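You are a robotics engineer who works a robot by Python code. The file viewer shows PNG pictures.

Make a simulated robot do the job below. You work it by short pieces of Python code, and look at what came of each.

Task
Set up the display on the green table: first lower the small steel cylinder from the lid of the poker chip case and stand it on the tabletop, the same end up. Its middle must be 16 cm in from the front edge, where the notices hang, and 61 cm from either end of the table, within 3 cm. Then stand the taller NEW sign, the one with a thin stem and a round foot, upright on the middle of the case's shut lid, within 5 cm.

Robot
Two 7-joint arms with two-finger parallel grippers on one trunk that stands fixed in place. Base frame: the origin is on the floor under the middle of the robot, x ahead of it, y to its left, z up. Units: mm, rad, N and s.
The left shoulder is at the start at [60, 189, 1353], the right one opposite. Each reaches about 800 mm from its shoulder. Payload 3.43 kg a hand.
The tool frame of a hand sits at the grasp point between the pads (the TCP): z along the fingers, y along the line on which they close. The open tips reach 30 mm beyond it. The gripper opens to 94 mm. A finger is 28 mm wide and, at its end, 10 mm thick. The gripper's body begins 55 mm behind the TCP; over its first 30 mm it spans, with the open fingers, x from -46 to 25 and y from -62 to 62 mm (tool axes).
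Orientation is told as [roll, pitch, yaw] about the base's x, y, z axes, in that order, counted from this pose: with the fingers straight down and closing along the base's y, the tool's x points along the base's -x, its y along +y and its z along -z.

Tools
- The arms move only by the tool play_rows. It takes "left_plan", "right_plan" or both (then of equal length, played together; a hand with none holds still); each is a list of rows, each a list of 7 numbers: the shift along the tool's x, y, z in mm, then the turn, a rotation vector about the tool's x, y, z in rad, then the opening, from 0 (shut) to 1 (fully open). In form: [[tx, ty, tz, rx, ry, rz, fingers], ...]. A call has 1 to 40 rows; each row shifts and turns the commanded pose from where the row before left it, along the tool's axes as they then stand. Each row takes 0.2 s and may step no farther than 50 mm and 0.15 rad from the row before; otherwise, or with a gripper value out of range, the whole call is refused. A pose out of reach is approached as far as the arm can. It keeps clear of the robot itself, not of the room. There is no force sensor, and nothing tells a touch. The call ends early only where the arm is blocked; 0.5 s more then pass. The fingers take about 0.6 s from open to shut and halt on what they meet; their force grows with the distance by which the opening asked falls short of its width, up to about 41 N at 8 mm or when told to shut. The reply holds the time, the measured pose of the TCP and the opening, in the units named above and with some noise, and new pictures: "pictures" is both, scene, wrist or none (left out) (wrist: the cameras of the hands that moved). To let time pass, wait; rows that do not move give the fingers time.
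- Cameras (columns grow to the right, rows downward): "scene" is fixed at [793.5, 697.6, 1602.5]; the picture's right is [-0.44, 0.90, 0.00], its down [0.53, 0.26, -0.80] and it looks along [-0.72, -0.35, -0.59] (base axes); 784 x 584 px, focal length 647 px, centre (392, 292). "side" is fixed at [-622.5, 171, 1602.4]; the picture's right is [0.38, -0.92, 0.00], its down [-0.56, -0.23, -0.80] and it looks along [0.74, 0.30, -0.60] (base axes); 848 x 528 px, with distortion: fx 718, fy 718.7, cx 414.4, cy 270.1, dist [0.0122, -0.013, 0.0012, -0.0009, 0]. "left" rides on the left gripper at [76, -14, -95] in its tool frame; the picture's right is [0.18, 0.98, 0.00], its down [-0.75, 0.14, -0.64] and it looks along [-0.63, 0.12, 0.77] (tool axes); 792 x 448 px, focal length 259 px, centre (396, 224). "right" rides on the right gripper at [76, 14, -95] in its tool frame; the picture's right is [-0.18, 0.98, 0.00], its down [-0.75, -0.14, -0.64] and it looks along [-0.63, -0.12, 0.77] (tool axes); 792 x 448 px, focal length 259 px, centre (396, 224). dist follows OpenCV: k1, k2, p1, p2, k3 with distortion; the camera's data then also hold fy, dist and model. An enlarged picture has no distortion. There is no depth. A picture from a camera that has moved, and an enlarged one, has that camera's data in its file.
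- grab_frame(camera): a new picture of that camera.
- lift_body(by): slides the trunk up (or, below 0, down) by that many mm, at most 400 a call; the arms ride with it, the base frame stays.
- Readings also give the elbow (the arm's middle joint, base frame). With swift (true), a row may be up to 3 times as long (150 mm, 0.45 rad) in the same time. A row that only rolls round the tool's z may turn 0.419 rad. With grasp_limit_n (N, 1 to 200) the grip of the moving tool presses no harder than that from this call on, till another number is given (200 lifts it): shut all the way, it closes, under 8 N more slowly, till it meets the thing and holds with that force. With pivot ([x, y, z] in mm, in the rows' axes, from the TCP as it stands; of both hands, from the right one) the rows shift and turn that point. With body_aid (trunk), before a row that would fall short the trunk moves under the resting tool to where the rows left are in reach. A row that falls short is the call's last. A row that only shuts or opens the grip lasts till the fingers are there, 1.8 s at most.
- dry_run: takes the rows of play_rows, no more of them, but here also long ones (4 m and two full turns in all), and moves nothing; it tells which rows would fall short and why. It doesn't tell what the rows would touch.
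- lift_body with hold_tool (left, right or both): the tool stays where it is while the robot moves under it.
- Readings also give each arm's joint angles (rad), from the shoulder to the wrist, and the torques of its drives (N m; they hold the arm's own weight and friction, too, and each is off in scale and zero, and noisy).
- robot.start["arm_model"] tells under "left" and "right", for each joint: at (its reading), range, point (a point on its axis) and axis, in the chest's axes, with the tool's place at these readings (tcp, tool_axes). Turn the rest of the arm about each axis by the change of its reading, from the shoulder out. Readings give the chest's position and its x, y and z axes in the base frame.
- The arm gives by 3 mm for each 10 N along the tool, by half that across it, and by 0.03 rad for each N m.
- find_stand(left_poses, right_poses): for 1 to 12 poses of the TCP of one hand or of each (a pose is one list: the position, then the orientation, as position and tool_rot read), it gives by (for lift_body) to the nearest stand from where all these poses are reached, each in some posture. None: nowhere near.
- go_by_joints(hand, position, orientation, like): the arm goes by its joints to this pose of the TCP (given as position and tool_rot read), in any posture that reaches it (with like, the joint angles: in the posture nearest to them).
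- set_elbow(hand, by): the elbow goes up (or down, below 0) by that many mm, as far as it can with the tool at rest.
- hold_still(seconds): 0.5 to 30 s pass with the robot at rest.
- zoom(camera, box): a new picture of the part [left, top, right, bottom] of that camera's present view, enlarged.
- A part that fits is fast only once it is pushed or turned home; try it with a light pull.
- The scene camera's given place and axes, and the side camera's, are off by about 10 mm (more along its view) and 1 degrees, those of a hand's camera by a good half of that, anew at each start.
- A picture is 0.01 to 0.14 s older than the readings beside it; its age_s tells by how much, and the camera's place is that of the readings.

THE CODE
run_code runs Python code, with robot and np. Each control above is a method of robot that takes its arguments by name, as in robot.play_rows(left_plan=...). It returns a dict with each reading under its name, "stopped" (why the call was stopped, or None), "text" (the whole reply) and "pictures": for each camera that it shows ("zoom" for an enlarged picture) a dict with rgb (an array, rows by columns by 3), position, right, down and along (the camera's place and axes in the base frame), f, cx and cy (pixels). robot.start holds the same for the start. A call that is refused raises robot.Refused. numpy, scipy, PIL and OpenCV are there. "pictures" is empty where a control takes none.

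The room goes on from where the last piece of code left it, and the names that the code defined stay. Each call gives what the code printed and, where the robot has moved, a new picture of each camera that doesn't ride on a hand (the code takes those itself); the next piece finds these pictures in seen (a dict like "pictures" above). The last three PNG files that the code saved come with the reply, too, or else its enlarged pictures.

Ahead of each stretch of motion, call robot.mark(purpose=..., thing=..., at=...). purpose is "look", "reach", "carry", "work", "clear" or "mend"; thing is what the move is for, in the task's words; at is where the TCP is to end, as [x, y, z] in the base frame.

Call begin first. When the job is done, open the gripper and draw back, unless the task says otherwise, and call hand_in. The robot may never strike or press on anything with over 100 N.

Request:
begin()

```text
The code runs in /workdir/runs/start0.
clock: 0.0
left_position: [67.3, 546.6, 1158.8]
left_tool_rot: [-0.001, -0.001, 0.001]
left_gripper_width: 94.2
left_joint angles: [1.55, 0.37, 0.438, 1.833, 0.0, 0.499, -1.55]
left_joint torques: [-0.21, -14.35, -7.85, -3.19, -0.03, 0.06, -0.02]
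left_elbow: [66.0, 384.2, 1584.1]
right_position: [346.1, 43.8, 1193.5]
right_tool_rot: [-0.002, -0.001, -0.001]
right_gripper_width: 93.7
right_joint angles: [-0.679, 0.264, 0.518, 1.716, 0.0, 0.644, 0.677]
right_joint torques: [-0.2, -9.89, -9.01, -5.58, -0.07, 0.14, -0.22]
right_elbow: [196.4, -79.1, 1593.3]
trunk travel left (down, up): [-925.0, 65.0]
chest position: [1.0, 2.7, 1352.5]
chest axes: [[1.0, 0.0, -0.0003], [0.0, 1.0, -0.0017], [0.0003, 0.0017, 1.0]]
at 0 s; pictures: scene, side
```

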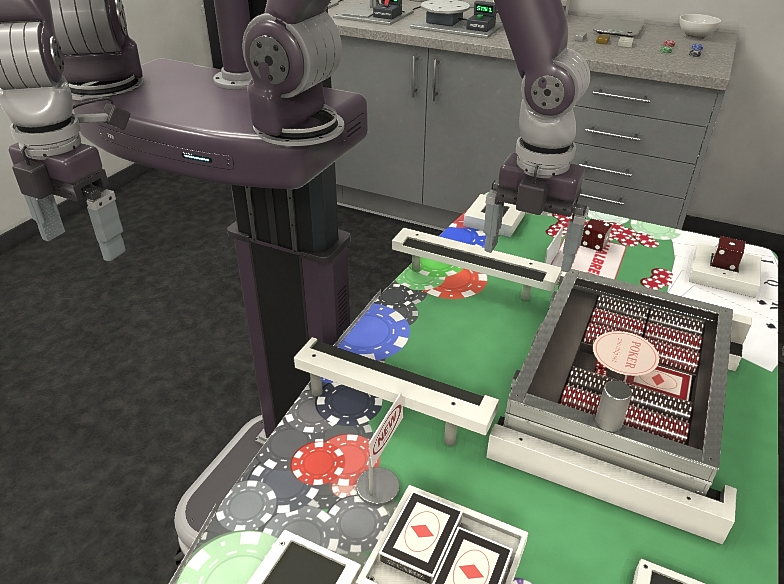

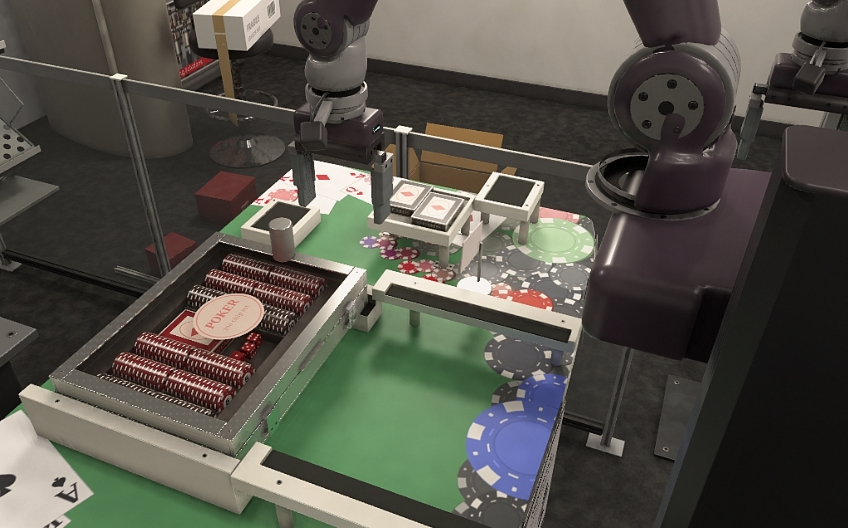

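```python
import json
print(robot.start.keys())
for k,v in robot.start['pictures'].items():
    print(k,{a:(b if a!='rgb' else b.shape) for a,b in v.items()})
print(robot.start['arm_model'])
from PIL import Image
P={}
for c in ['scene','side','left','right']:
    r=robot.grab_frame(camera=c)
    P[c]=r['pictures'][c]
    print(c,{a:(b if a!='rgb' else b.shape) for a,b in P[c].items()})
Image.fromarray(P['left']['rgb']).save('left.png')
Image.fromarray(P['right']['rgb']).save('right.png')
```

```text
dict_keys(['stopped', 'text', 'clock', 'left_position', 'left_tool_rot', 'left_gripper_width', 'left_joint angles', 'left_joint torques', 'left_elbow', 'right_position', 'right_tool_rot', 'right_gripper_width', 'right_joint angles', 'right_joint torques', 'right_elbow', 'trunk travel left (down, up)', 'chest position', 'chest axes', 'pictures', 'arm_model'])
scene {'position': array([ 793.5,  697.6, 1602.5]), 'right': array([-0.4379,  0.899 ,  0.    ]), 'down': array([ 0.5337,  0.2599, -0.8047]), 'along': array([-0.7235, -0.3523, -0.5937]), 'f': 646.7, 'cx': 392.0, 'cy': 292.0, 'age_s': 0.032, 'rgb': (584, 784, 3)}
right {'position': array([ 271.4,   59.5, 1289. ]), 'right': array([ 0.1832,  0.9831, -0.0013]), 'down': array([ 0.7534, -0.1395,  0.6427]), 'along': array([ 0.6315, -0.1188, -0.7661]), 'f': 259.3, 'cx': 396.0, 'cy': 224.0, 'age_s': 0.035, 'rgb': (448, 792, 3)}
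left {'position': array([  -7.8,  534.2, 1254.7]), 'right': array([-1.847e-01,  9.828e-01, -7.000e-04]), 'down': array([0.7542, 0.1421, 0.6411]), 'along': array([ 0.6302,  0.1178, -0.7674]), 'f': 259.3, 'cx': 396.0, 'cy': 224.0, 'age_s': 0.049, 'rgb': (448, 792, 3)}
side {'position': array([-622.5,  171. , 1602.4]), 'right': array([ 0.3812, -0.9245,  0.    ]), 'down': array([-0.5561, -0.2293, -0.7988]), 'along': array([ 0.7385,  0.3045, -0.6016]), 'f': 718.0, 'cx': 414.4, 'cy': 270.1, 'fy': 718.7, 'dist': array([ 0.0122, -0.013 ,  0.0012, -0.0009,  0.    ]), 'model': 'radial', 'age_s': 0.091, 'rgb': (528, 848, 3)}
{'left': {'at': [1.55003, 0.37018, 0.43773, 1.83329, 0.0, 0.49951, -1.55003], 'range': [[-2.25147, 2.25147], [-0.31416, 2.70526], [-0.45379, 1.65806], [0.03491, 2.56563], [-2.86234, 2.86234], [-2.00713, 0.95993], [-3.00197, 3.00197]], 'point': [[59.6, 186.6, -99.3], [59.6, 186.5, 0.7], [60.7, 243.7, 148.8], [63.6, 382.2, 233.7], [65.1, 454.2, 174.5], [67.0, 542.7, 13.3], [67.0, 542.9, -56.7]], 'axis': [[-0.0003, -0.0017, 1.0], [-0.9998, 0.0208, -0.0003], [-0.9998, 0.0208, -0.0003], [-0.9998, 0.0208, -0.0003], [-0.0103, -0.4811, 0.8766], [-0.9998, 0.0208, -0.0003], [-0.0003, -0.0025, 1.0]], 'slides': [False, False, False, False, False, False, False], 'tcp': [67.0, 543.3, -191.7], 'tool_axes': [[-1.0, 0.0, -0.0003], [0.0, 1.0, 0.0025], [0.0003, 0.0025, -1.0]]}, 'right': {'at': [-0.67858, 0.26337, 0.51801, 1.71636, 0.0007, 0.64315, 0.67789], 'range': [[-2.25147, 2.25147], [-0.31416, 2.70526], [-0.45379, 1.65806], [0.03491, 2.56563], [-2.86234, 2.86234], [-2.00713, 0.95993], [-3.00197, 3.00197]], 'point': [[59.6, -191.0, -99.9], [59.6, -191.2, 0.1], [91.7, -165.5, 153.4], [197.9, -80.0, 241.9], [259.9, -29.9, 193.6], [345.9, 39.6, 46.6], [346.0, 39.8, -23.4]], 'axis':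 [[0.0003, 0.0017, -1.0], [-0.6276, 0.7785, 0.0012], [-0.6276, 0.7785, 0.0012], [-0.6276, 0.7785, 0.0012], [0.4675, 0.378, -0.7991], [-0.6272, 0.7789, 0.0016], [0.0004, 0.0023, -1.0]], 'slides': [False, False, False, False, False, False, False], 'tcp': [346.0, 40.1, -158.4], 'tool_axes': [[-1.0, 0.0, -0.0004], [0.0, 1.0, 0.0023], [0.0004, 0.0023, -1.0]]}}
scene {'position': array([ 793.5,  697.6, 1602.5]), 'right': array([-0.4379,  0.899 ,  0.    ]), 'down': array([ 0.5337,  0.2599, -0.8047]), 'along': array([-0.7235, -0.3523, -0.5937]), 'f': 646.7, 'cx': 392.0, 'cy': 292.0, 'age_s': 0.032, 'rgb': (584, 784, 3)}
side {'position': array([-622.5,  171. , 1602.4]), 'right': array([ 0.3812, -0.9245,  0.    ]), 'down': array([-0.5561, -0.2293, -0.7988]), 'along': array([ 0.7385,  0.3045, -0.6016]), 'f': 718.0, 'cx': 414.4, 'cy': 270.1, 'fy': 718.7, 'dist': array([ 0.0122, -0.013 ,  0.0012, -0.0009,  0.    ]), 'model': 'radial', 'age_s': 0.091, 'rgb': (528, 848, 3)}
left {'position': array([  -7.8,  534.2, 1254.7]), 'right': array([-1.847e-01,  9.828e-01, -7.000e-04]), 'down': array([0.7542, 0.1421, 0.6411]), 'along': array([ 0.6302,  0.1178, -0.7674]), 'f': 259.3, 'cx': 396.0, 'cy': 224.0, 'age_s': 0.049, 'rgb': (448, 792, 3)}
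right {'position': array([ 271.4,   59.5, 1289. ]), 'right': array([ 0.1832,  0.9831, -0.0013]), 'down': array([ 0.7534, -0.1395,  0.6427]), 'along': array([ 0.6315, -0.1188, -0.7661]), 'f': 259.3, 'cx': 396.0, 'cy': 224.0, 'age_s': 0.035, 'rgb': (448, 792, 3)}
at 0 s; pictures: left.png, right.png
```

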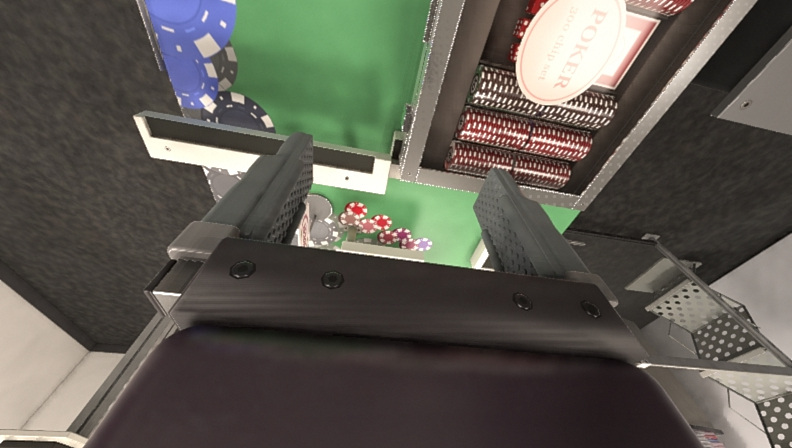

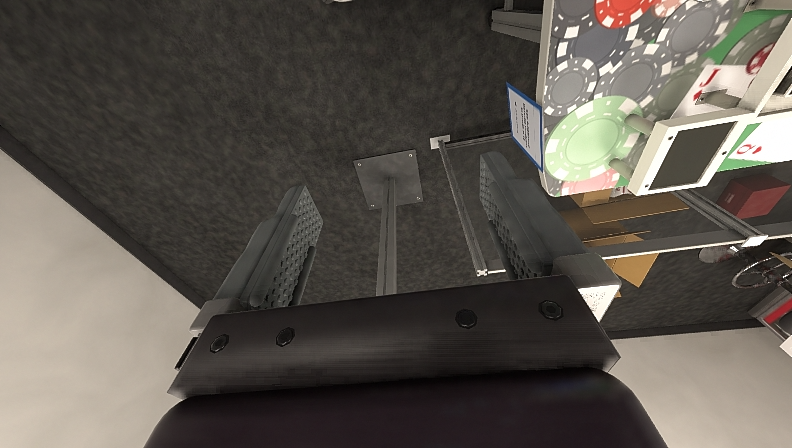

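```python
def Z(cam,box,name):
    r=robot.zoom(camera=cam,box=box)
    p=r['pictures']['zoom']
    Image.fromarray(p['rgb']).save(name+'.png')
    P[name]=p
    print(name,{a:(b if a!='rgb' else b.shape) for a,b in p.items()})
    return p
Z('scene',[480,250,760,530],'z1')
Z('scene',[280,330,520,570],'z2')
Z('scene',[380,170,784,340],'z3')
```

```text
z1 {'position': array([ 793.5,  697.6, 1602.5]), 'right': array([-0.4379,  0.899 ,  0.    ]), 'down': array([ 0.5337,  0.2599, -0.8047]), 'along': array([-0.7235, -0.3523, -0.5937]), 'f': 1348.8, 'cx': -33.6, 'cy': 87.6, 'age_s': 0.032, 'rgb': (584, 784, 3)}
z2 {'position': array([ 793.5,  697.6, 1602.5]), 'right': array([-0.4379,  0.899 ,  0.    ]), 'down': array([ 0.5337,  0.2599, -0.8047]), 'along': array([-0.7235, -0.3523, -0.5937]), 'f': 1573.6, 'cx': 372.5, 'cy': -92.5, 'age_s': 0.032, 'rgb': (584, 784, 3)}
z3 {'position': array([ 793.5,  697.6, 1602.5]), 'right': array([-0.4379,  0.899 ,  0.    ]), 'down': array([ 0.5337,  0.2599, -0.8047]), 'along': array([-0.7235, -0.3523, -0.5937]), 'f': 1254.9, 'cx': 23.3, 'cy': 363.8, 'age_s': 0.032, 'rgb': (584, 784, 3)}
at 0 s; pictures: z1.png, z2.png, z3.png
```

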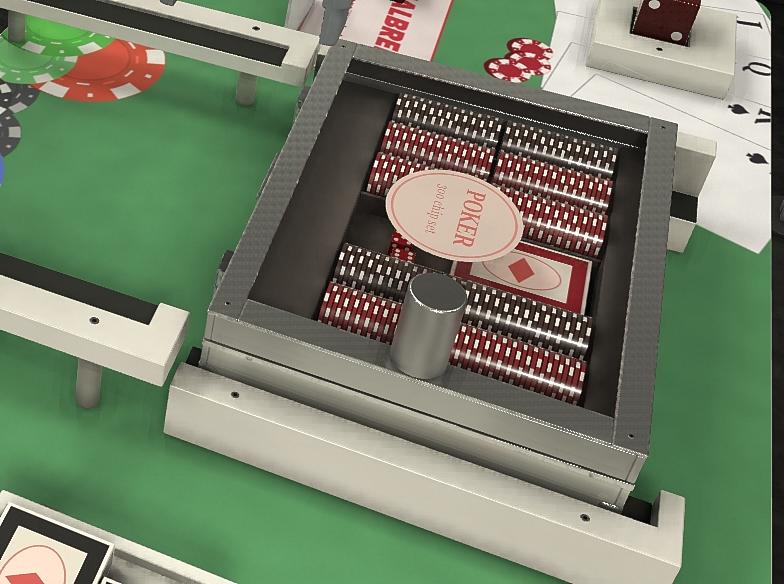

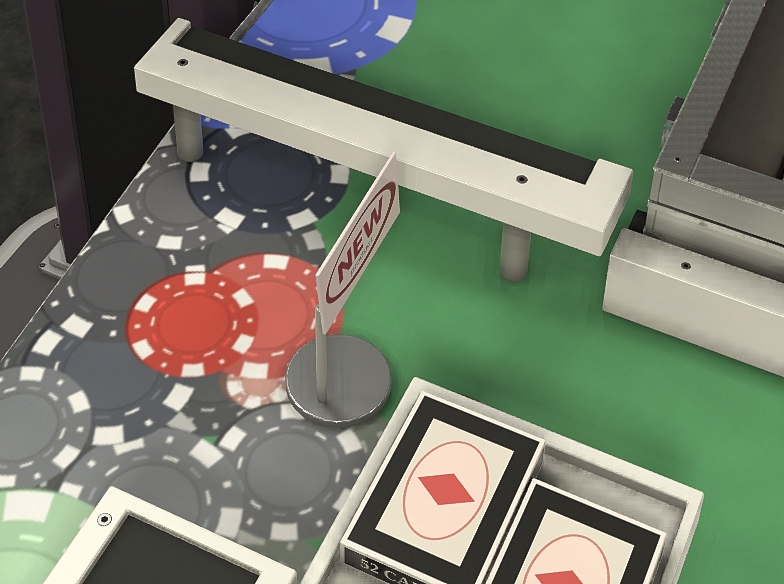

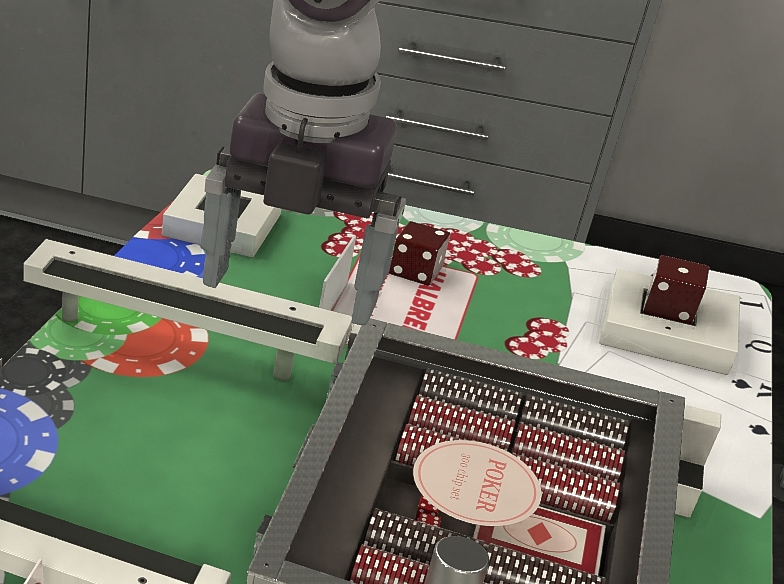

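```python
Z('side',[180,170,380,340],'z4')
Z('side',[400,170,620,340],'z5')
Z('side',[400,300,640,528],'z6')
```

```text
z4 {'position': array([-622.5,  171. , 1602.4]), 'right': array([ 0.3812, -0.9245,  0.    ]), 'down': array([-0.5561, -0.2293, -0.7988]), 'along': array([ 0.7385,  0.3045, -0.6016]), 'f': 2227.8, 'cx': 840.1, 'cy': 310.2, 'age_s': 0.091, 'rgb': (527, 848, 3)}
z5 {'position': array([-622.5,  171. , 1602.4]), 'right': array([ 0.3812, -0.9245,  0.    ]), 'down': array([-0.5561, -0.2293, -0.7988]), 'along': array([ 0.7385,  0.3045, -0.6016]), 'f': 2226.6, 'cx': 127.5, 'cy': 310.4, 'age_s': 0.091, 'rgb': (527, 848, 3)}
z6 {'position': array([-622.5,  171. , 1602.4]), 'right': array([ 0.3812, -0.9245,  0.    ]), 'down': array([-0.5561, -0.2293, -0.7988]), 'along': array([ 0.7385,  0.3045, -0.6016]), 'f': 1664.8, 'cx': 179.1, 'cy': -69.1, 'age_s': 0.091, 'rgb': (527, 848, 3)}
at 0 s; pictures: z4.png, z5.png, z6.png
```

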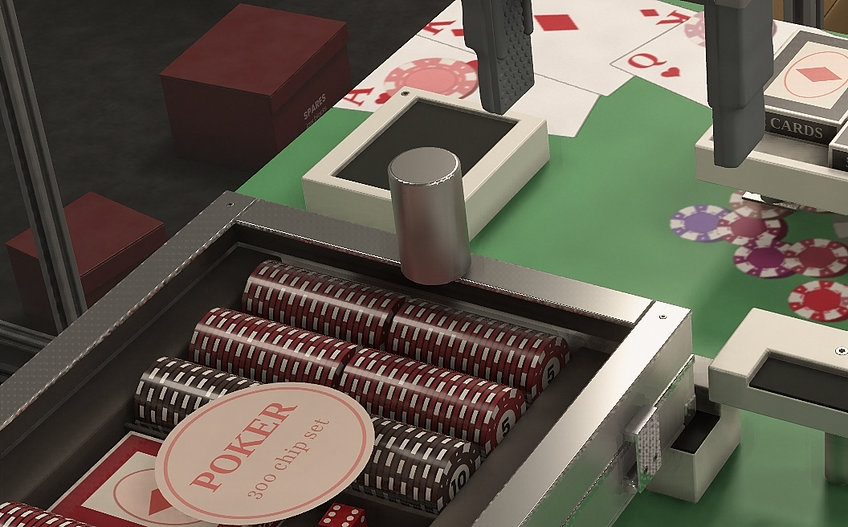

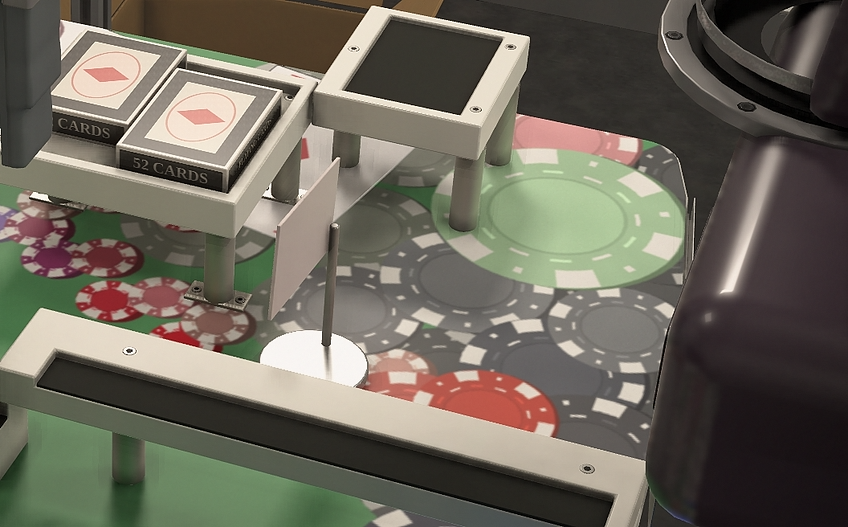

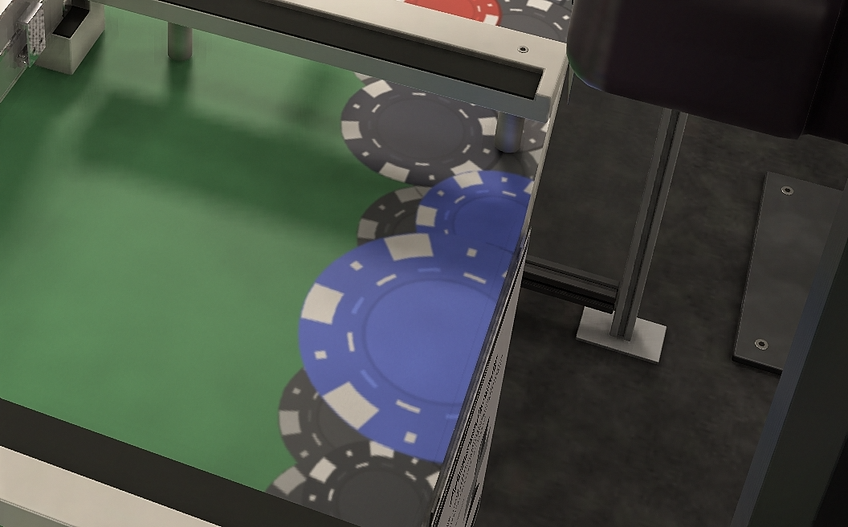

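```python
import cv2
def ray(p,u,v):
    if 'dist' in p:
        K=np.array([[p['f'],0,p['cx']],[0,p['fy'],p['cy']],[0,0,1]])
        x,y=cv2.undistortPoints(np.array([[[u,v]]],float),K,np.array(p['dist']))[0,0]
    else:
        x,y=(u-p['cx'])/p['f'],(v-p['cy'])/p['f']
    d=p['right']*x+p['down']*y+p['along']
    return np.array(p['position'],float),d/np.linalg.norm(d)
def tri(obs):
    A=np.zeros((3,3));b=np.zeros(3);R=[]
    for n,u,v in obs:
        o,d=ray(P[n],u,v);M=np.eye(3)-np.outer(d,d);A+=M;b+=M@o;R.append((o,M))
    X=np.linalg.solve(A,b)
    return X,[round(float(np.linalg.norm(M@(X-o))),1) for o,M in R]
def onz(n,u,v,z):
    o,d=ray(P[n],u,v);return o+d*(z-o[2])/d[2]
def proj(p,X):
    d=np.array(X,float)-p['position'];z=d@p['along']
    return np.array([p['cx']+p['f']*(d@p['right'])/z,p['cy']+p.get('fy',p['f'])*(d@p['down'])/z])
np.set_printoptions(precision=1,suppress=True)
C={'lid+x-y':[('z1',228,303),('z4',662,317)],
'lid+x+y':[('z1',631,436),('z4',230,204)],
'cyltop':[('z1',438,291),('z4',424,166)],
'railA1':[('z2',521,179),('z5',129,351),('left',347,178)],
'railA2':[('z2',182,62),('z5',587,468),('left',167,148)],
'stand':[('z2',104,519),('z5',475,109)],
'stembase':[('z2',322,402),('z5',326,345)],
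'signtop+x':[('z2',317,267),('z5',339,157)],
'signtop-x':[('z2',393,153),('z5',276,229)],
'railpost':[('z2',514,272),('z5',128,476)],
}
for k,o in C.items(): print(k,*tri(o))
Z('side',[0,330,300,528],'z7')
Z('right',[480,0,792,220],'z8')
Z('left',[100,0,500,260],'z9')
```

```text
lid+x-y [139.8 576.3 950.8] [2.1, 2.1]
lid+x+y [141.1 827.  950.8] [1.2, 1.2]
cyltop [ 134.1  699.3 1010.8] [0.8, 0.8]
railA1 [180. 498. 932.] [4.1, 6.5, 6.3]
railA2 [179.7 268.1 932. ] [4.0, 7.0, 5.1]
stand [463.4 399.2 926.3] [3.5, 3.5]
stembase [312.4 435.2 852.1] [3.2, 3.2]
signtop+x [317.2 436.9 971.6] [2.7, 2.7]
signtop-x [232.8 441.2 979.3] [3.7, 3.7]
railpost [174.1 496.  848. ] [2.9, 2.9]
z7 {'position': array([-622.5,  171. , 1602.4]), 'right': array([ 0.4, -0.9,  0. ]), 'down': array([-0.6, -0.2, -0.8]), 'along': array([ 0.7,  0.3, -0.6]), 'f': 1915.5, 'cx': 1126.3, 'cy': -158.4, 'age_s': 0.091, 'rgb': (527, 848, 3)}
z8 {'position': array([ 271.4,   59.5, 1289. ]), 'right': array([ 0.2,  1. , -0. ]), 'down': array([ 0.8, -0.1,  0.6]), 'along': array([ 0.6, -0.1, -0.8]), 'f': 527.9, 'cx': -14.4, 'cy': 456.1, 'age_s': 0.035, 'rgb': (448, 792, 3)}
z9 {'position': array([  -7.8,  534.2, 1254.7]), 'right': array([-0.2,  1. , -0. ]), 'down': array([0.8, 0.1, 0.6]), 'along': array([ 0.6,  0.1, -0.8]), 'f': 446.7, 'cx': 561.4, 'cy': 386.0, 'age_s': 0.049, 'rgb': (448, 792, 3)}
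at 0 s; pictures: z7.png, z8.png, z9.png
```

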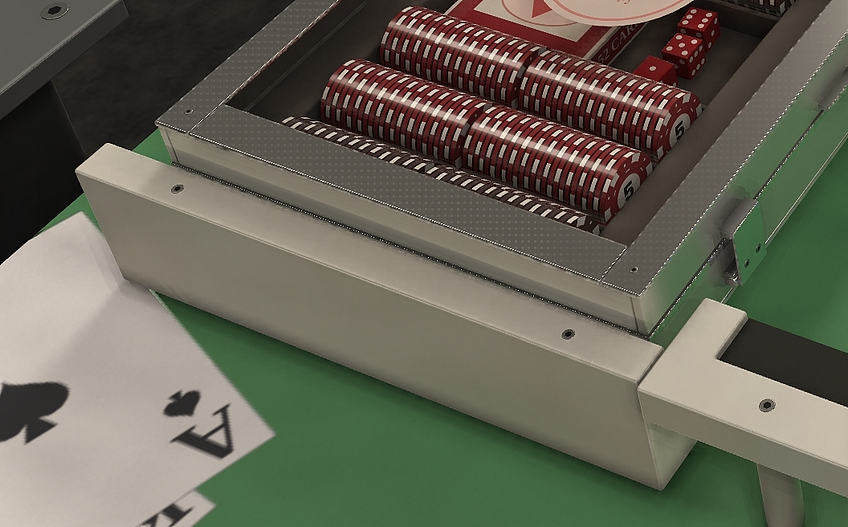

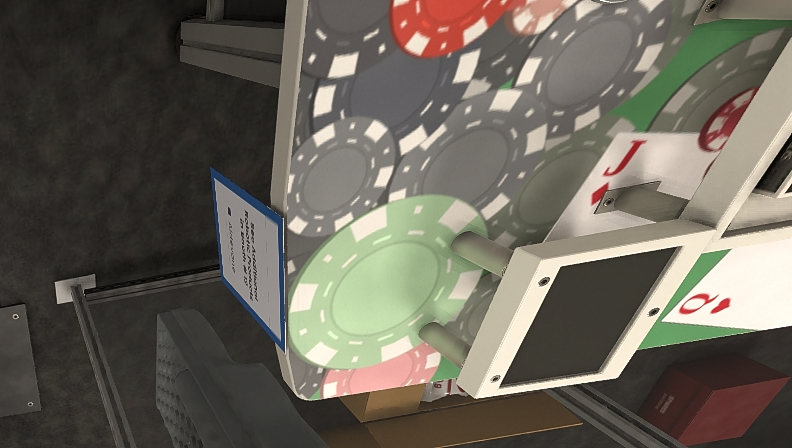

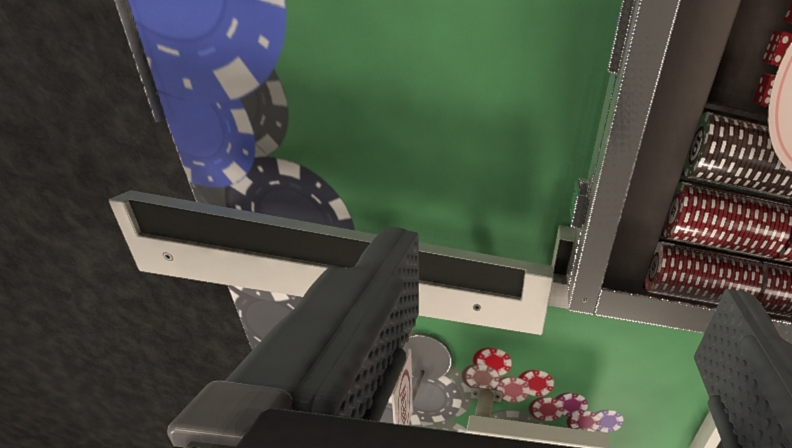

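```python
Z('scene',[330,385,440,515],'s1')
Z('side',[435,210,525,305],'s2')
Z('scene',[520,205,640,300],'s3')
```

```text
s1 {'position': array([ 793.5,  697.6, 1602.5]), 'right': array([-0.4,  0.9,  0. ]), 'down': array([ 0.5,  0.3, -0.8]), 'along': array([-0.7, -0.4, -0.6]), 'f': 2905.1, 'cx': 423.4, 'cy': -417.8, 'age_s': 0.032, 'rgb': (584, 784, 3)}
s2 {'position': array([-622.5,  171. , 1602.4]), 'right': array([ 0.4, -0.9,  0. ]), 'down': array([-0.6, -0.2, -0.8]), 'along': array([ 0.7,  0.3, -0.6]), 'f': 3983.1, 'cx': 59.8, 'cy': 333.2, 'age_s': 0.091, 'rgb': (527, 848, 3)}
s3 {'position': array([ 793.5,  697.6, 1602.5]), 'right': array([-0.4,  0.9,  0. ]), 'down': array([ 0.5,  0.3, -0.8]), 'along': array([-0.7, -0.4, -0.6]), 'f': 3975.4, 'cx': -763.7, 'cy': 534.8, 'age_s': 0.032, 'rgb': (584, 784, 3)}
at 0 s; pictures: s1.png, s2.png, s3.png
```

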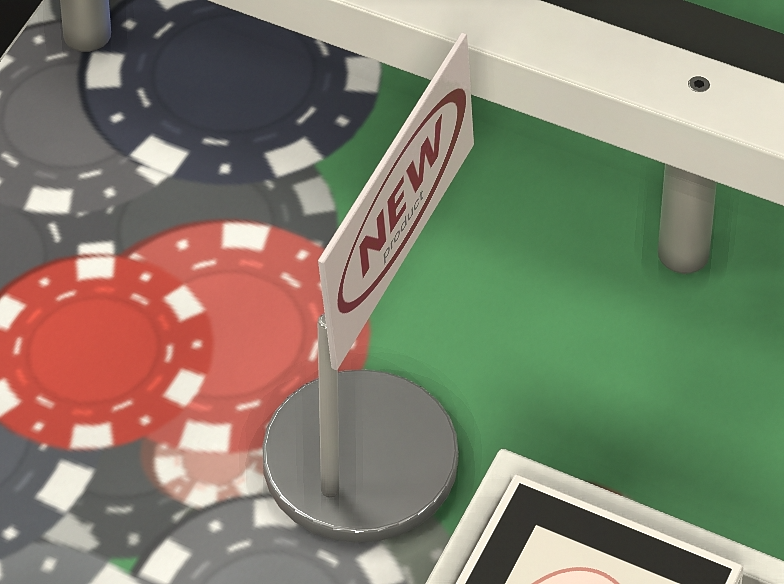

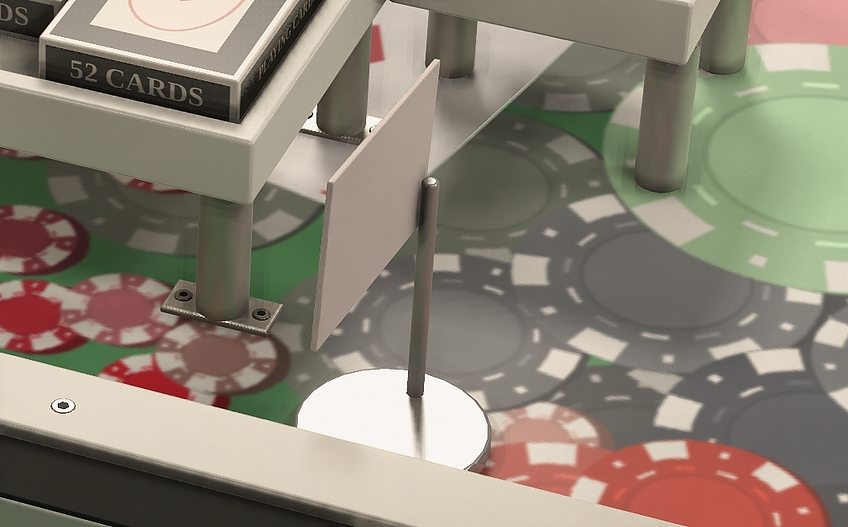

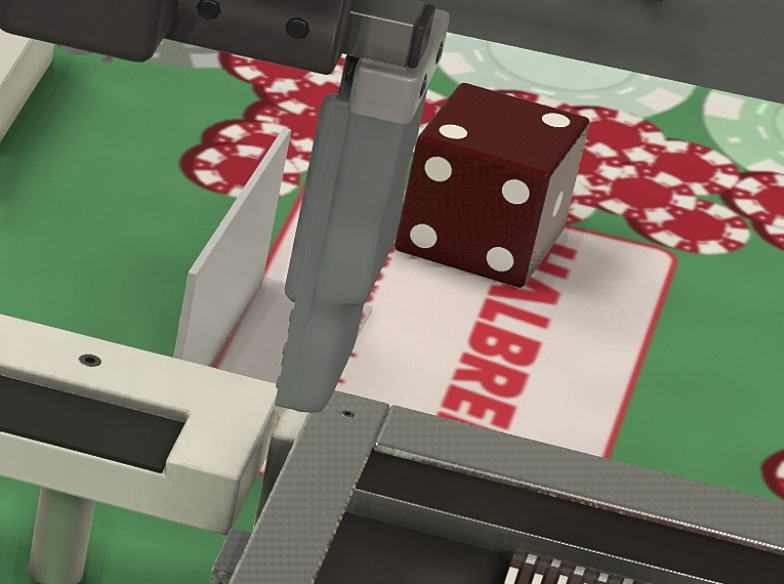

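```python
Z('scene',[150,430,390,584],'t1')
Z('scene',[430,170,560,270],'t2')
Z('scene',[660,200,784,300],'t3')
```

```text
t1 {'position': array([ 793.5,  697.6, 1602.5]), 'right': array([-0.4,  0.9,  0. ]), 'down': array([ 0.5,  0.3, -0.8]), 'along': array([-0.7, -0.4, -0.6]), 'f': 2112.5, 'cx': 790.5, 'cy': -369.9, 'age_s': 0.032, 'rgb': (584, 784, 3)}
t2 {'position': array([ 793.5,  697.6, 1602.5]), 'right': array([-0.4,  0.9,  0. ]), 'down': array([ 0.5,  0.3, -0.8]), 'along': array([-0.7, -0.4, -0.6]), 'f': 3776.6, 'cx': -209.5, 'cy': 712.5, 'age_s': 0.032, 'rgb': (584, 784, 3)}
t3 {'position': array([ 793.5,  697.6, 1602.5]), 'right': array([-0.4,  0.9,  0. ]), 'down': array([ 0.5,  0.3, -0.8]), 'along': array([-0.7, -0.4, -0.6]), 'f': 3776.6, 'cx': -1505.3, 'cy': 537.3, 'age_s': 0.032, 'rgb': (584, 784, 3)}
at 0 s; pictures: t1.png, t2.png, t3.png
```

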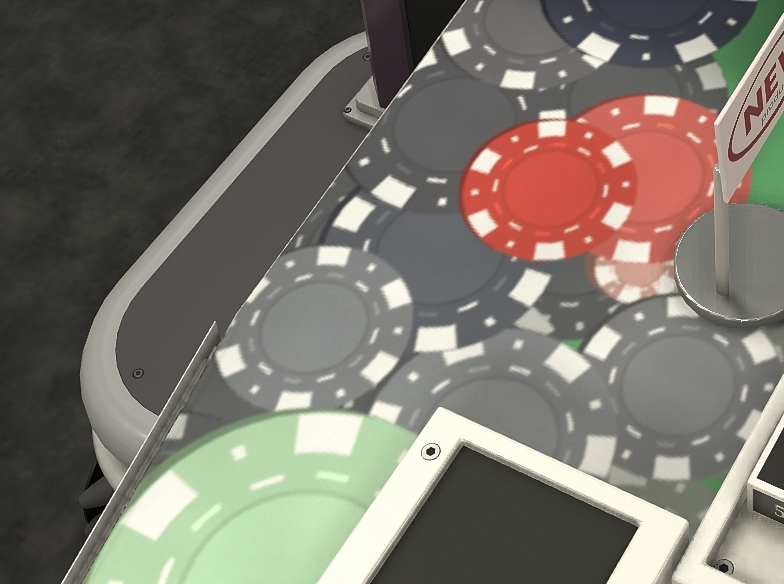

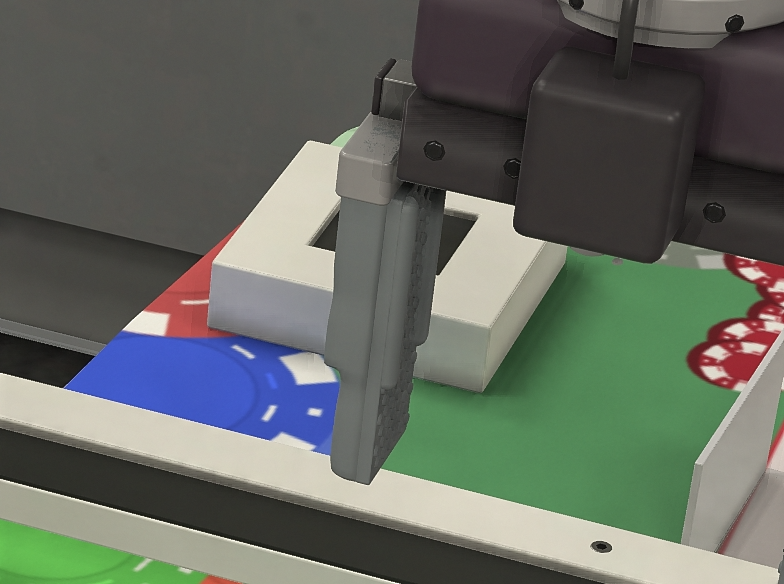

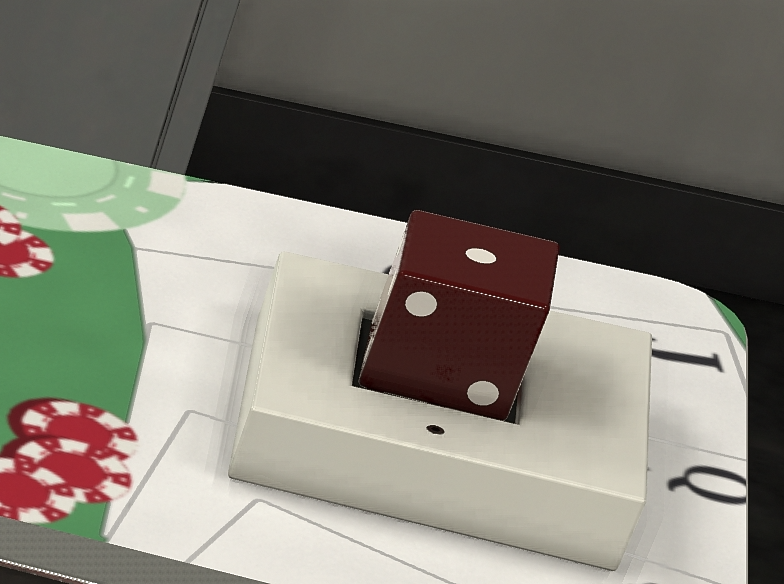

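```python
Z('side',[270,130,410,240],'t4')
Z('side',[500,180,620,280],'t5')
Z('scene',[470,170,610,290],'t6')
```

```text
t4 {'position': array([-622.5,  171. , 1602.4]), 'right': array([ 0.4, -0.9,  0. ]), 'down': array([-0.6, -0.2, -0.8]), 'along': array([ 0.7,  0.3, -0.6]), 'f': 3439.9, 'cx': 780.0, 'cy': 670.8, 'age_s': 0.091, 'rgb': (527, 848, 3)}
t5 {'position': array([-622.5,  171. , 1602.4]), 'right': array([ 0.4, -0.9,  0. ]), 'down': array([-0.6, -0.2, -0.8]), 'along': array([ 0.7,  0.3, -0.6]), 'f': 3785.0, 'cx': -343.6, 'cy': 474.7, 'age_s': 0.091, 'rgb': (527, 848, 3)}
t6 {'position': array([ 793.5,  697.6, 1602.5]), 'right': array([-0.4,  0.9,  0. ]), 'down': array([ 0.5,  0.3, -0.8]), 'along': array([-0.7, -0.4, -0.6]), 'f': 3147.2, 'cx': -328.3, 'cy': 593.7, 'age_s': 0.032, 'rgb': (584, 784, 3)}
at 0 s; pictures: t4.png, t5.png, t6.png
```

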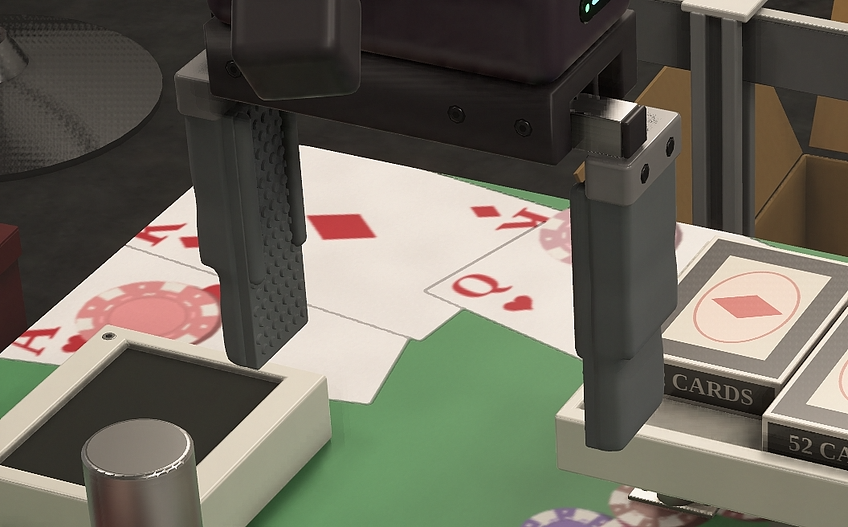

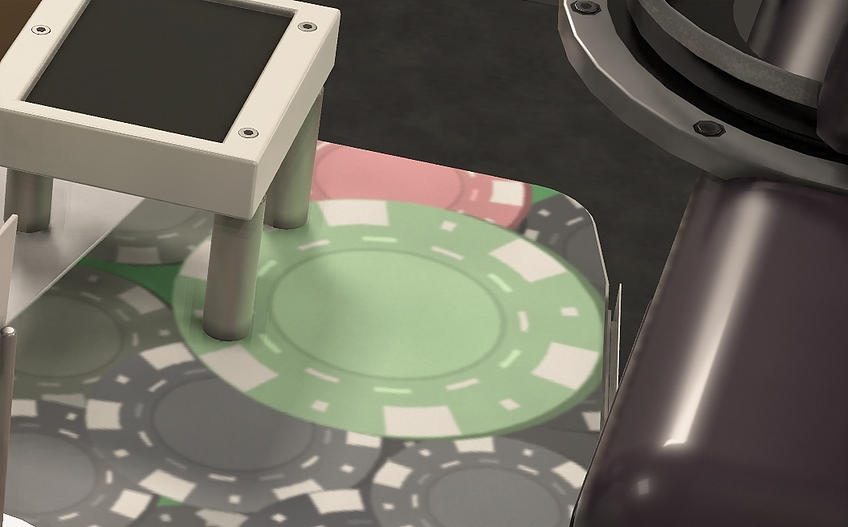

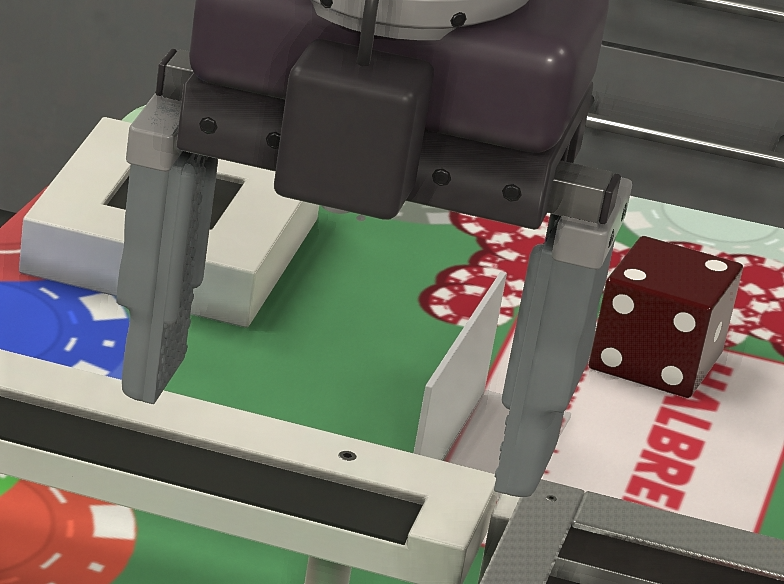

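```python
Z('scene',[0,160,150,275],'t7')
Z('left',[200,100,600,330],'t8')
Z('right',[220,120,600,330],'t9')
```

```text
t7 {'position': array([ 793.5,  697.6, 1602.5]), 'right': array([-0.4,  0.9,  0. ]), 'down': array([ 0.5,  0.3, -0.8]), 'along': array([-0.7, -0.4, -0.6]), 'f': 3284.0, 'cx': 1990.7, 'cy': 670.3, 'age_s': 0.032, 'rgb': (584, 784, 3)}
t8 {'position': array([  -7.8,  534.2, 1254.7]), 'right': array([-0.2,  1. , -0. ]), 'down': array([0.8, 0.1, 0.6]), 'along': array([ 0.6,  0.1, -0.8]), 'f': 505.0, 'cx': 388.2, 'cy': 241.5, 'age_s': 0.049, 'rgb': (448, 792, 3)}
t9 {'position': array([ 271.4,   59.5, 1289. ]), 'right': array([ 0.2,  1. , -0. ]), 'down': array([ 0.8, -0.1,  0.6]), 'along': array([ 0.6, -0.1, -0.8]), 'f': 540.3, 'cx': 366.8, 'cy': 221.9, 'age_s': 0.035, 'rgb': (448, 792, 3)}
at 0 s; pictures: t7.png, t8.png, t9.png
```

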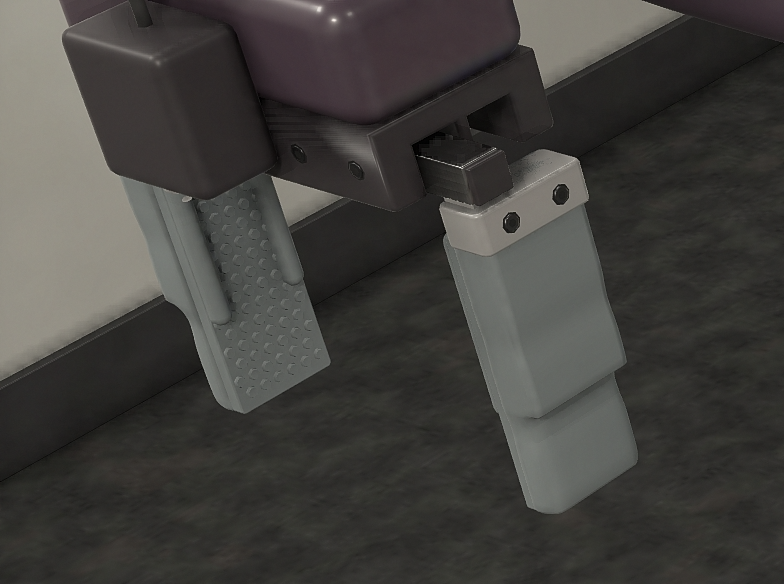

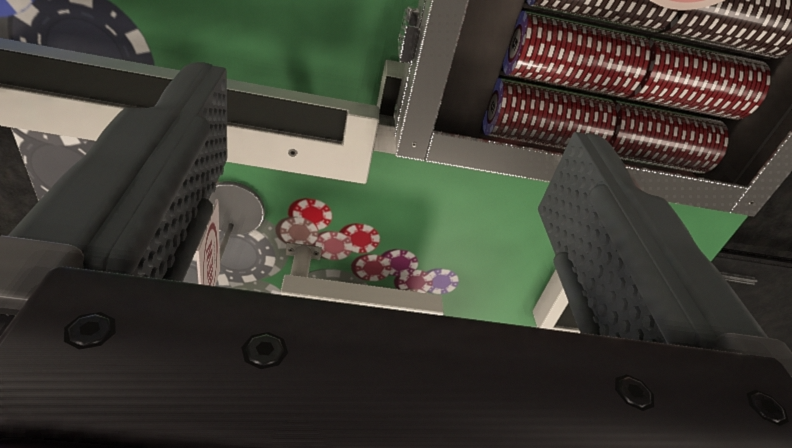

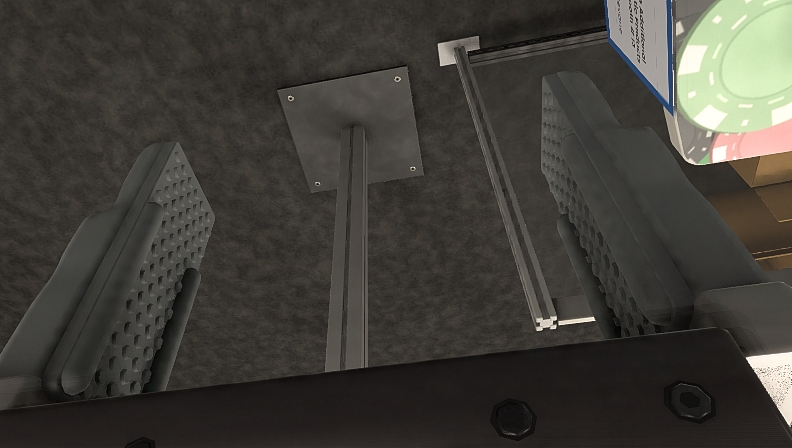

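```python
from scipy.optimize import least_squares
from scipy.spatial.transform import Rotation as Rot
R0=np.diag([-1.,1,-1])
def toolR(rpy): return Rot.from_euler('xyz',rpy).as_matrix()@R0
CAM={}
for n in ['scene','z1','z2','z3','s1','s3','t1','t2','t3','t6','t7']: CAM[n]='scene'
for n in ['side','z4','z5','z6','z7','s2','t4','t5']: CAM[n]='side'
for n in ['left','z9','t8']: CAM[n]='left'
for n in ['right','z8','t9']: CAM[n]='right'
OBS={
'lidA':[('z1',228,303),('z4',662,317),('t8',414,146)],
'lidB':[('z1',631,436),('z4',230,204),('t8',751,204)],
'lidC':[('s3',347,413),('z7',633,269)],
'lidD':[('z1',664,127),('z7',189,111)],
'railA1':[('s1',698,84),('s2',63,405),('t8',293,153)],
'railA2':[('z2',182,62),('z5',587,468),('z9',167,256)],
'railB1':[('s3',89,360),('z7',767,405)],
'st1':[('t1',430,451),('t5',248,132),('z8',544,282)],
'st2':[('t5',307,26),('z8',495,379)],
'st3':[('t5',40,30),('z8',653,312)],
'green':[('t5',386,314),('z8',385,281)],
'grey':[('t1',314,328),('z5',615,328),('z8',336,175)],
'sTx':[('s1',322,262),('s2',437,60)],
'sT-x':[('s1',463,35),('s2',330,181)],
'sB-x':[('s1',472,146),('s2',315,350)],
'stemT':[('s1',327,319),('s2',430,181)],
'stemB':[('s1',330,492),('s2',415,393)],
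'cyl':[('z1',438,291),('t4',138,447)],
'plate':[('s2',261,314),('z8',710,6)],
'poker':[('z1',454,216),('z4',266,454)],
'redchip':[('t8',311,213),('z5',186,342)],
'violet':[('t8',440,281),('z4',699,223)],
}
del OBS['redchip']
S=robot.start
def tp(h,v): return np.array(S[h+'_position'])+toolR(S[h+'_tool_rot'])@np.array(v,float)
KNOWN=[(tp('left',[-13,-52,30]),'t6',141,400),(tp('left',[-13,52,30]),'t6',513,494),
(tp('left',[13,-52,30]),'t4',604,449),(tp('left',[13,52,30]),'t4',243,365),
(tp('right',[-13,-47,30]),'t7',245,413),(tp('right',[13,-47,30]),'t7',330,363),(tp('right',[-13,52,30]),'t7',542,513),
(tp('left',[13,-47,30]),'t8',226,68),(tp('left',[13,47,30]),'t8',577,132),(tp('left',[-13,47,30]),'t8',539,208),
(tp('right',[13,-47,30]),'t9',177,142),(tp('right',[-13,-47,30]),'t9',215,218),(tp('right',[13,47,30]),'t9',542,76),(tp('right',[-13,47,30]),'t9',541,168)]
cams=['scene','side','left','right']
def corr(p,c):
    # c: 6 offsets in the camera's axes
    B=np.array([p['right'],p['down'],p['along']],float).T
    U,_,Vt=np.linalg.svd(B);B=U@Vt
    B2=B@Rot.from_rotvec(c[3:]).as_matrix()
    q=dict(p);q['position']=np.array(p['position'])+B@c[:3];q['right'],q['down'],q['along']=B2.T
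    return q
def fit():
    names=list(OBS)
    X0=np.array([tri(OBS[k])[0] for k in names])
    def res(x):
        cc={c:x[6*i:6*i+6] for i,c in enumerate(cams)};X=x[24:].reshape(-1,3);r=[]
        Q={n:corr(P[n],cc[CAM[n]]) for n in CAM}
        for c in cams:
            s=1 if c in('scene','side') else .6
            r+=list(cc[c][:3]/(np.array([6,6,10])*s))+list(cc[c][3:]/(0.012*s))
        for k,Xk in zip(names,X):
            for n,u,v in OBS[k]:
                sg=max(1.0,Q[n]['f']/1500)*(1.5 if CAM[n] in('left','right') else 1)*(2 if k in('green','grey','poker','violet') else 1)
                r+=list((proj(Q[n],Xk)-[u,v])/sg)
        for Xk,n,u,v in KNOWN:
            dist=np.linalg.norm(Xk-Q[n]['position'])
            r+=list((proj(Q[n],Xk)-[u,v])/(1.5*Q[n]['f']/dist))
        d=dict(zip(names,X))
        r+=[(d['lidA'][2]-d[k][2])/1 for k in('lidB','lidC','lidD')]+[(d['railA1'][2]-d[k][2])/1 for k in('railA2','railB1')]
        r+=[(d['green'][2]-d[k][2])/1 for k in('grey','violet')]
        return np.array(r)
    s=least_squares(res,np.r_[np.zeros(24),X0.ravel()],loss='soft_l1',x_scale='jac')
    return s,{c:s.x[6*i:6*i+6] for i,c in enumerate(cams)},dict(zip(names,s.x[24:].reshape(-1,3)))
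s,CC,PT=fit()
print(s.cost,np.round(s.fun,1))
for c in cams: print(c,CC[c][:3],np.degrees(CC[c][3:]))
for k in PT: print(k,PT[k])
```

```text
12.81104120627929 [-1.7  0.4 -0.7 -0.   0.9 -0.2  0.5 -1.4  0.5  0.7  0.2 -0.4 -1.5  1.4
  0.4  0.1  1.  -0.4 -0.1 -1.2  0.1 -0.6 -0.2  1.2  0.1  0.1  0.2 -0.4
  0.1 -0.8  0.1 -0.   0.5  0.2  0.5  0.1  0.4 -0.1  0.3  0.1 -0.4  0.2
 -0.3 -0.2  0.3  0.   0.   0.  -0.5  0.1  0.2  0.1  0.1  0.1 -0.   0.1
  0.3 -0.1  0.2  0.  -0.1  0.1  0.1 -0.2  0.  -0.4 -0.  -0.1 -0.  -0.1
 -0.  -0.1 -0.1 -0.1 -0.4  1.3 -0.1  1.   0.9 -0.3  0.8 -0.2  0.1  1.4
 -0.3 -0.  -0.4  0.   0.2  0.   0.2 -0.  -0.6 -0.1 -0.9  0.  -0.  -0.
 -0.   0.  -0.1 -0.  -0.2  0.  -0.1  0.  -0.2 -0.1  0.1  0.2  0.1  0.1
 -0.1  0.  -0.1 -0.   0.5  0.1  0.2  0.2  0.1 -0.4 -0.1 -0.4 -0.6 -0.2
  0.   0.   0.   0.2 -0.4  0.5 -0.2 -0.3  0.5  0.5 -1.   0.3 -0.4 -0.1
 -0.  -0.1 -0.3 -0.3  0.1  0.2  0.  -0.6  0.1 -0.  -0.1 -0.1  0.1  0.4
 -0. ]
scene [-10.3   2.4  -7. ] [-0.   0.6 -0.1]
side [ 2.9 -8.3  4.9] [ 0.5  0.1 -0.3]
left [-5.4  4.9  2.1] [ 0.   0.4 -0.2]
right [-0.4 -4.5  0.8] [-0.3 -0.1  0.5]
lidA [155.5 578.9 961. ]
lidB [156.3 828.2 960.9]
lidC [-177.9  579.5  961. ]
lidD [-177.3  829.1  961. ]
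railA1 [189.7 498.7 939.9]
railA2 [189.3 270.9 940. ]
railB1 [-203.9  499.4  939.8]
st1 [477.1 402.3 940.2]
st2 [554.9 402.3 940.1]
st3 [516.4 488.5 939.6]
green [501.9 352.1 860.8]
grey [410.8 294.8 860.5]
sTx [335.2 441.6 980.6]
sT-x [249.2 444.4 991.3]
sB-x [242.7 444.8 937.9]
stemT [326.  438.1 944.7]
stemB [326.4 438.2 865.8]
cyl [ 149.8  701.3 1020.7]
plate [351.9 497.4 861.6]
poker [ -2.9 699.2 957.9]
violet [366.4 662.4 860.9]
at 0 s; pictures: none, as the robot has not moved
```

```python
RAW=dict(P)
P={n:(corr(p,CC[CAM[n]]) if n in CAM else p) for n,p in RAW.items()}
zt=860.7
print('front edge')
for n,u,v in [('t1',462,2),('t1',340,170),('t1',230,322),('t2',70,384),('t2',200,260),('z2',270,0),('z6',545,150),('z9',190,185),('z9',240,325),('z8',308,0),('z8',288,190),('t5',607,290)]: print(n,onz(n,u,v,zt))
print('+x end')
for n,u,v in [('t5',330,142),('t5',535,185),('t4',310,146),('t4',550,198),('t4',760,241),('z8',330,398),('z8',660,346),('z8',780,329)]: print(n,onz(n,u,v,zt))
print('-x end')
for n,u,v in [('t3',2,137),('t3',220,183),('t3',400,220),('t3',650,274),('s3',460,36),('s3',780,103)]: print(n,onz(n,u,v,zt))
print('back')
for n,u,v in [('t3',747,400),('z1',771,400),('z4',240,190),('t4',190,190),('z7',10,255)]: print(n,onz(n,u,v,zt))
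def circ(pts):
    pts=np.array(pts)[:,:2];A=np.c_[2*pts,np.ones(len(pts))];b=(pts**2).sum(1);x=np.linalg.lstsq(A,b,rcond=None)[0]
    return x[:2],np.sqrt(x[2]+x[:2]@x[:2])
print('foot',circ([onz('s1',u,v,866) for u,v in [(264,452),(360,370),(457,450),(360,531),(290,510),(430,506),(430,395)]]))
print('foot',circ([onz('s2',u,v,866) for u,v in [(297,420),(390,368),(490,430),(470,468),(330,382),(460,388)]]))
print('cyl top',circ([onz('t4',u,v,1020.7) for u,v in [(82,452),(140,419),(193,445),(135,478)]]),circ([onz('z1',u,v,1020.7) for u,v in [(409,290),(438,270),(467,293),(438,314)]]))
print('cyl bot',circ([onz('z1',u,v,961) for u,v in [(390,356),(400,373),(420,380),(440,374),(449,360)]]),circ([onz('z4',u,v,961) for u,v in [(402,268),(412,280),(436,285),(460,278),(470,263)]]))
print('sign corners', tri([('s1',337,367),('s2',424,226)]))
print('tray', [onz('z2',u,v,940) for u,v in [(415,378),(703,492),(305,584)]],[onz('z5',u,v,940) for u,v in [(238,203),(315,80)]])
print('railA',[onz('z2',u,v,940) for u,v in [(135,67),(180,18),(603,228),(632,168)]])
print('railB',[onz('z3',u,v,940) for u,v in [(24,268),(42,240),(338,343),(352,315)]])
print('lid',[onz('z1',u,v,961) for u,v in [(208,312),(648,456),(677,123),(338,40)]])
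print(tri([('z2',415,378),('z5',238,203)]))
```

```text
front edge
t1 [231.7 250.  860.7]
t1 [340.2 256.5 860.7]
t1 [424.4 261.7 860.7]
t2 [-342.2  266.4  860.7]
t2 [-452.3  277.2  860.7]
z2 [ 29.1 243.5 860.7]
z6 [192.1 246.9 860.7]
z9 [165.7 247.5 860.7]
z9 [304.  252.8 860.7]
z8 [301.9 254.7 860.7]
z8 [411.5 261.2 860.7]
t5 [552.1 283.7 860.7]
+x end
t5 [612.  399.5 860.7]
t5 [611.8 321.9 860.7]
t4 [608.9 905.5 860.7]
t4 [607.4 783.1 860.7]
t4 [608.2 681.7 860.7]
z8 [613.7 333.1 860.7]
z8 [611.3 612.7 860.7]
z8 [612.7 706.4 860.7]
-x end
t3 [-604.2  675.8  860.7]
t3 [-605.3  756.   860.7]
t3 [-606.9  820.   860.7]
t3 [-607.   905.9  860.7]
s3 [-603.1  542.7  860.7]
s3 [-605.   660.4  860.7]
back
t3 [-531.   938.2  860.7]
z1 [-22.7 937.  860.7]
z4 [291.  934.  860.7]
t4 [551.1 934.7 860.7]
z7 [-223.6  937.7  860.7]
foot (array([308.8, 439.5]), np.float64(29.529354508491828))
foot (array([307.7, 438.6]), np.float64(29.19177675007086))
cyl top (array([149.1, 700.9]), np.float64(17.121602855225305)) (array([150.3, 701.4]), np.float64(18.43696254523923))
cyl bot (array([149.4, 701.5]), np.float64(18.28799744763732)) (array([150.1, 701.6]), np.float64(16.75027942639159))
sign corners (array([327.5, 440.5, 926.8]), [1.2, 1.2])
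tray [array([342. , 500.1, 940. ]), array([341.3, 649.6, 940. ]), array([464.7, 501.3, 940. ])] [array([332.7, 494.5, 940. ]), array([471.9, 497.6, 940. ])]
railA [array([206.2, 246.9, 940. ]), array([153.4, 247.6, 940. ]), array([204.6, 553.2, 940. ]), array([153.2, 553.4, 940. ])]
railB [array([-155.7,  239. ,  940. ]), array([-212.8,  232.2,  940. ]), array([-166.7,  552.4,  940. ]), array([-217.7,  552.9,  940. ])]
lid [array([169.2, 569.4, 961. ]), array([167.9, 838.2, 961. ]), array([-187.8,  838.3,  961. ]), array([-185.1,  573.1,  961. ])]
(array([339. , 497.7, 935.3]), [1.0, 1.0])
at 0 s; pictures: none, as the robot has not moved
```

```python
def ZC(cam,box,name):
    r=robot.zoom(camera=cam,box=box);p=r['pictures']['zoom']
    Image.fromarray(p['rgb']).save(name+'.png');RAW[name]=p;CAM[name]=cam;P[name]=corr(p,CC[cam]);return P[name]
ZC('scene',[315,245,445,355],'u1')
ZC('side',[490,340,620,528],'u2')
ZC('scene',[585,315,675,440],'u3')
print(robot.find_stand(left_poses=[[150,701,1002,0,0,0],[2,405,902,0,0,0],[303,443,960,0,0,0],[-16,708,1060,0,0,0],[-16,708,1160,0,0,0]])['text'])
```

```text
by: 0.0
at 0 s; pictures: scene, side, u1.png, u2.png, u3.png
```

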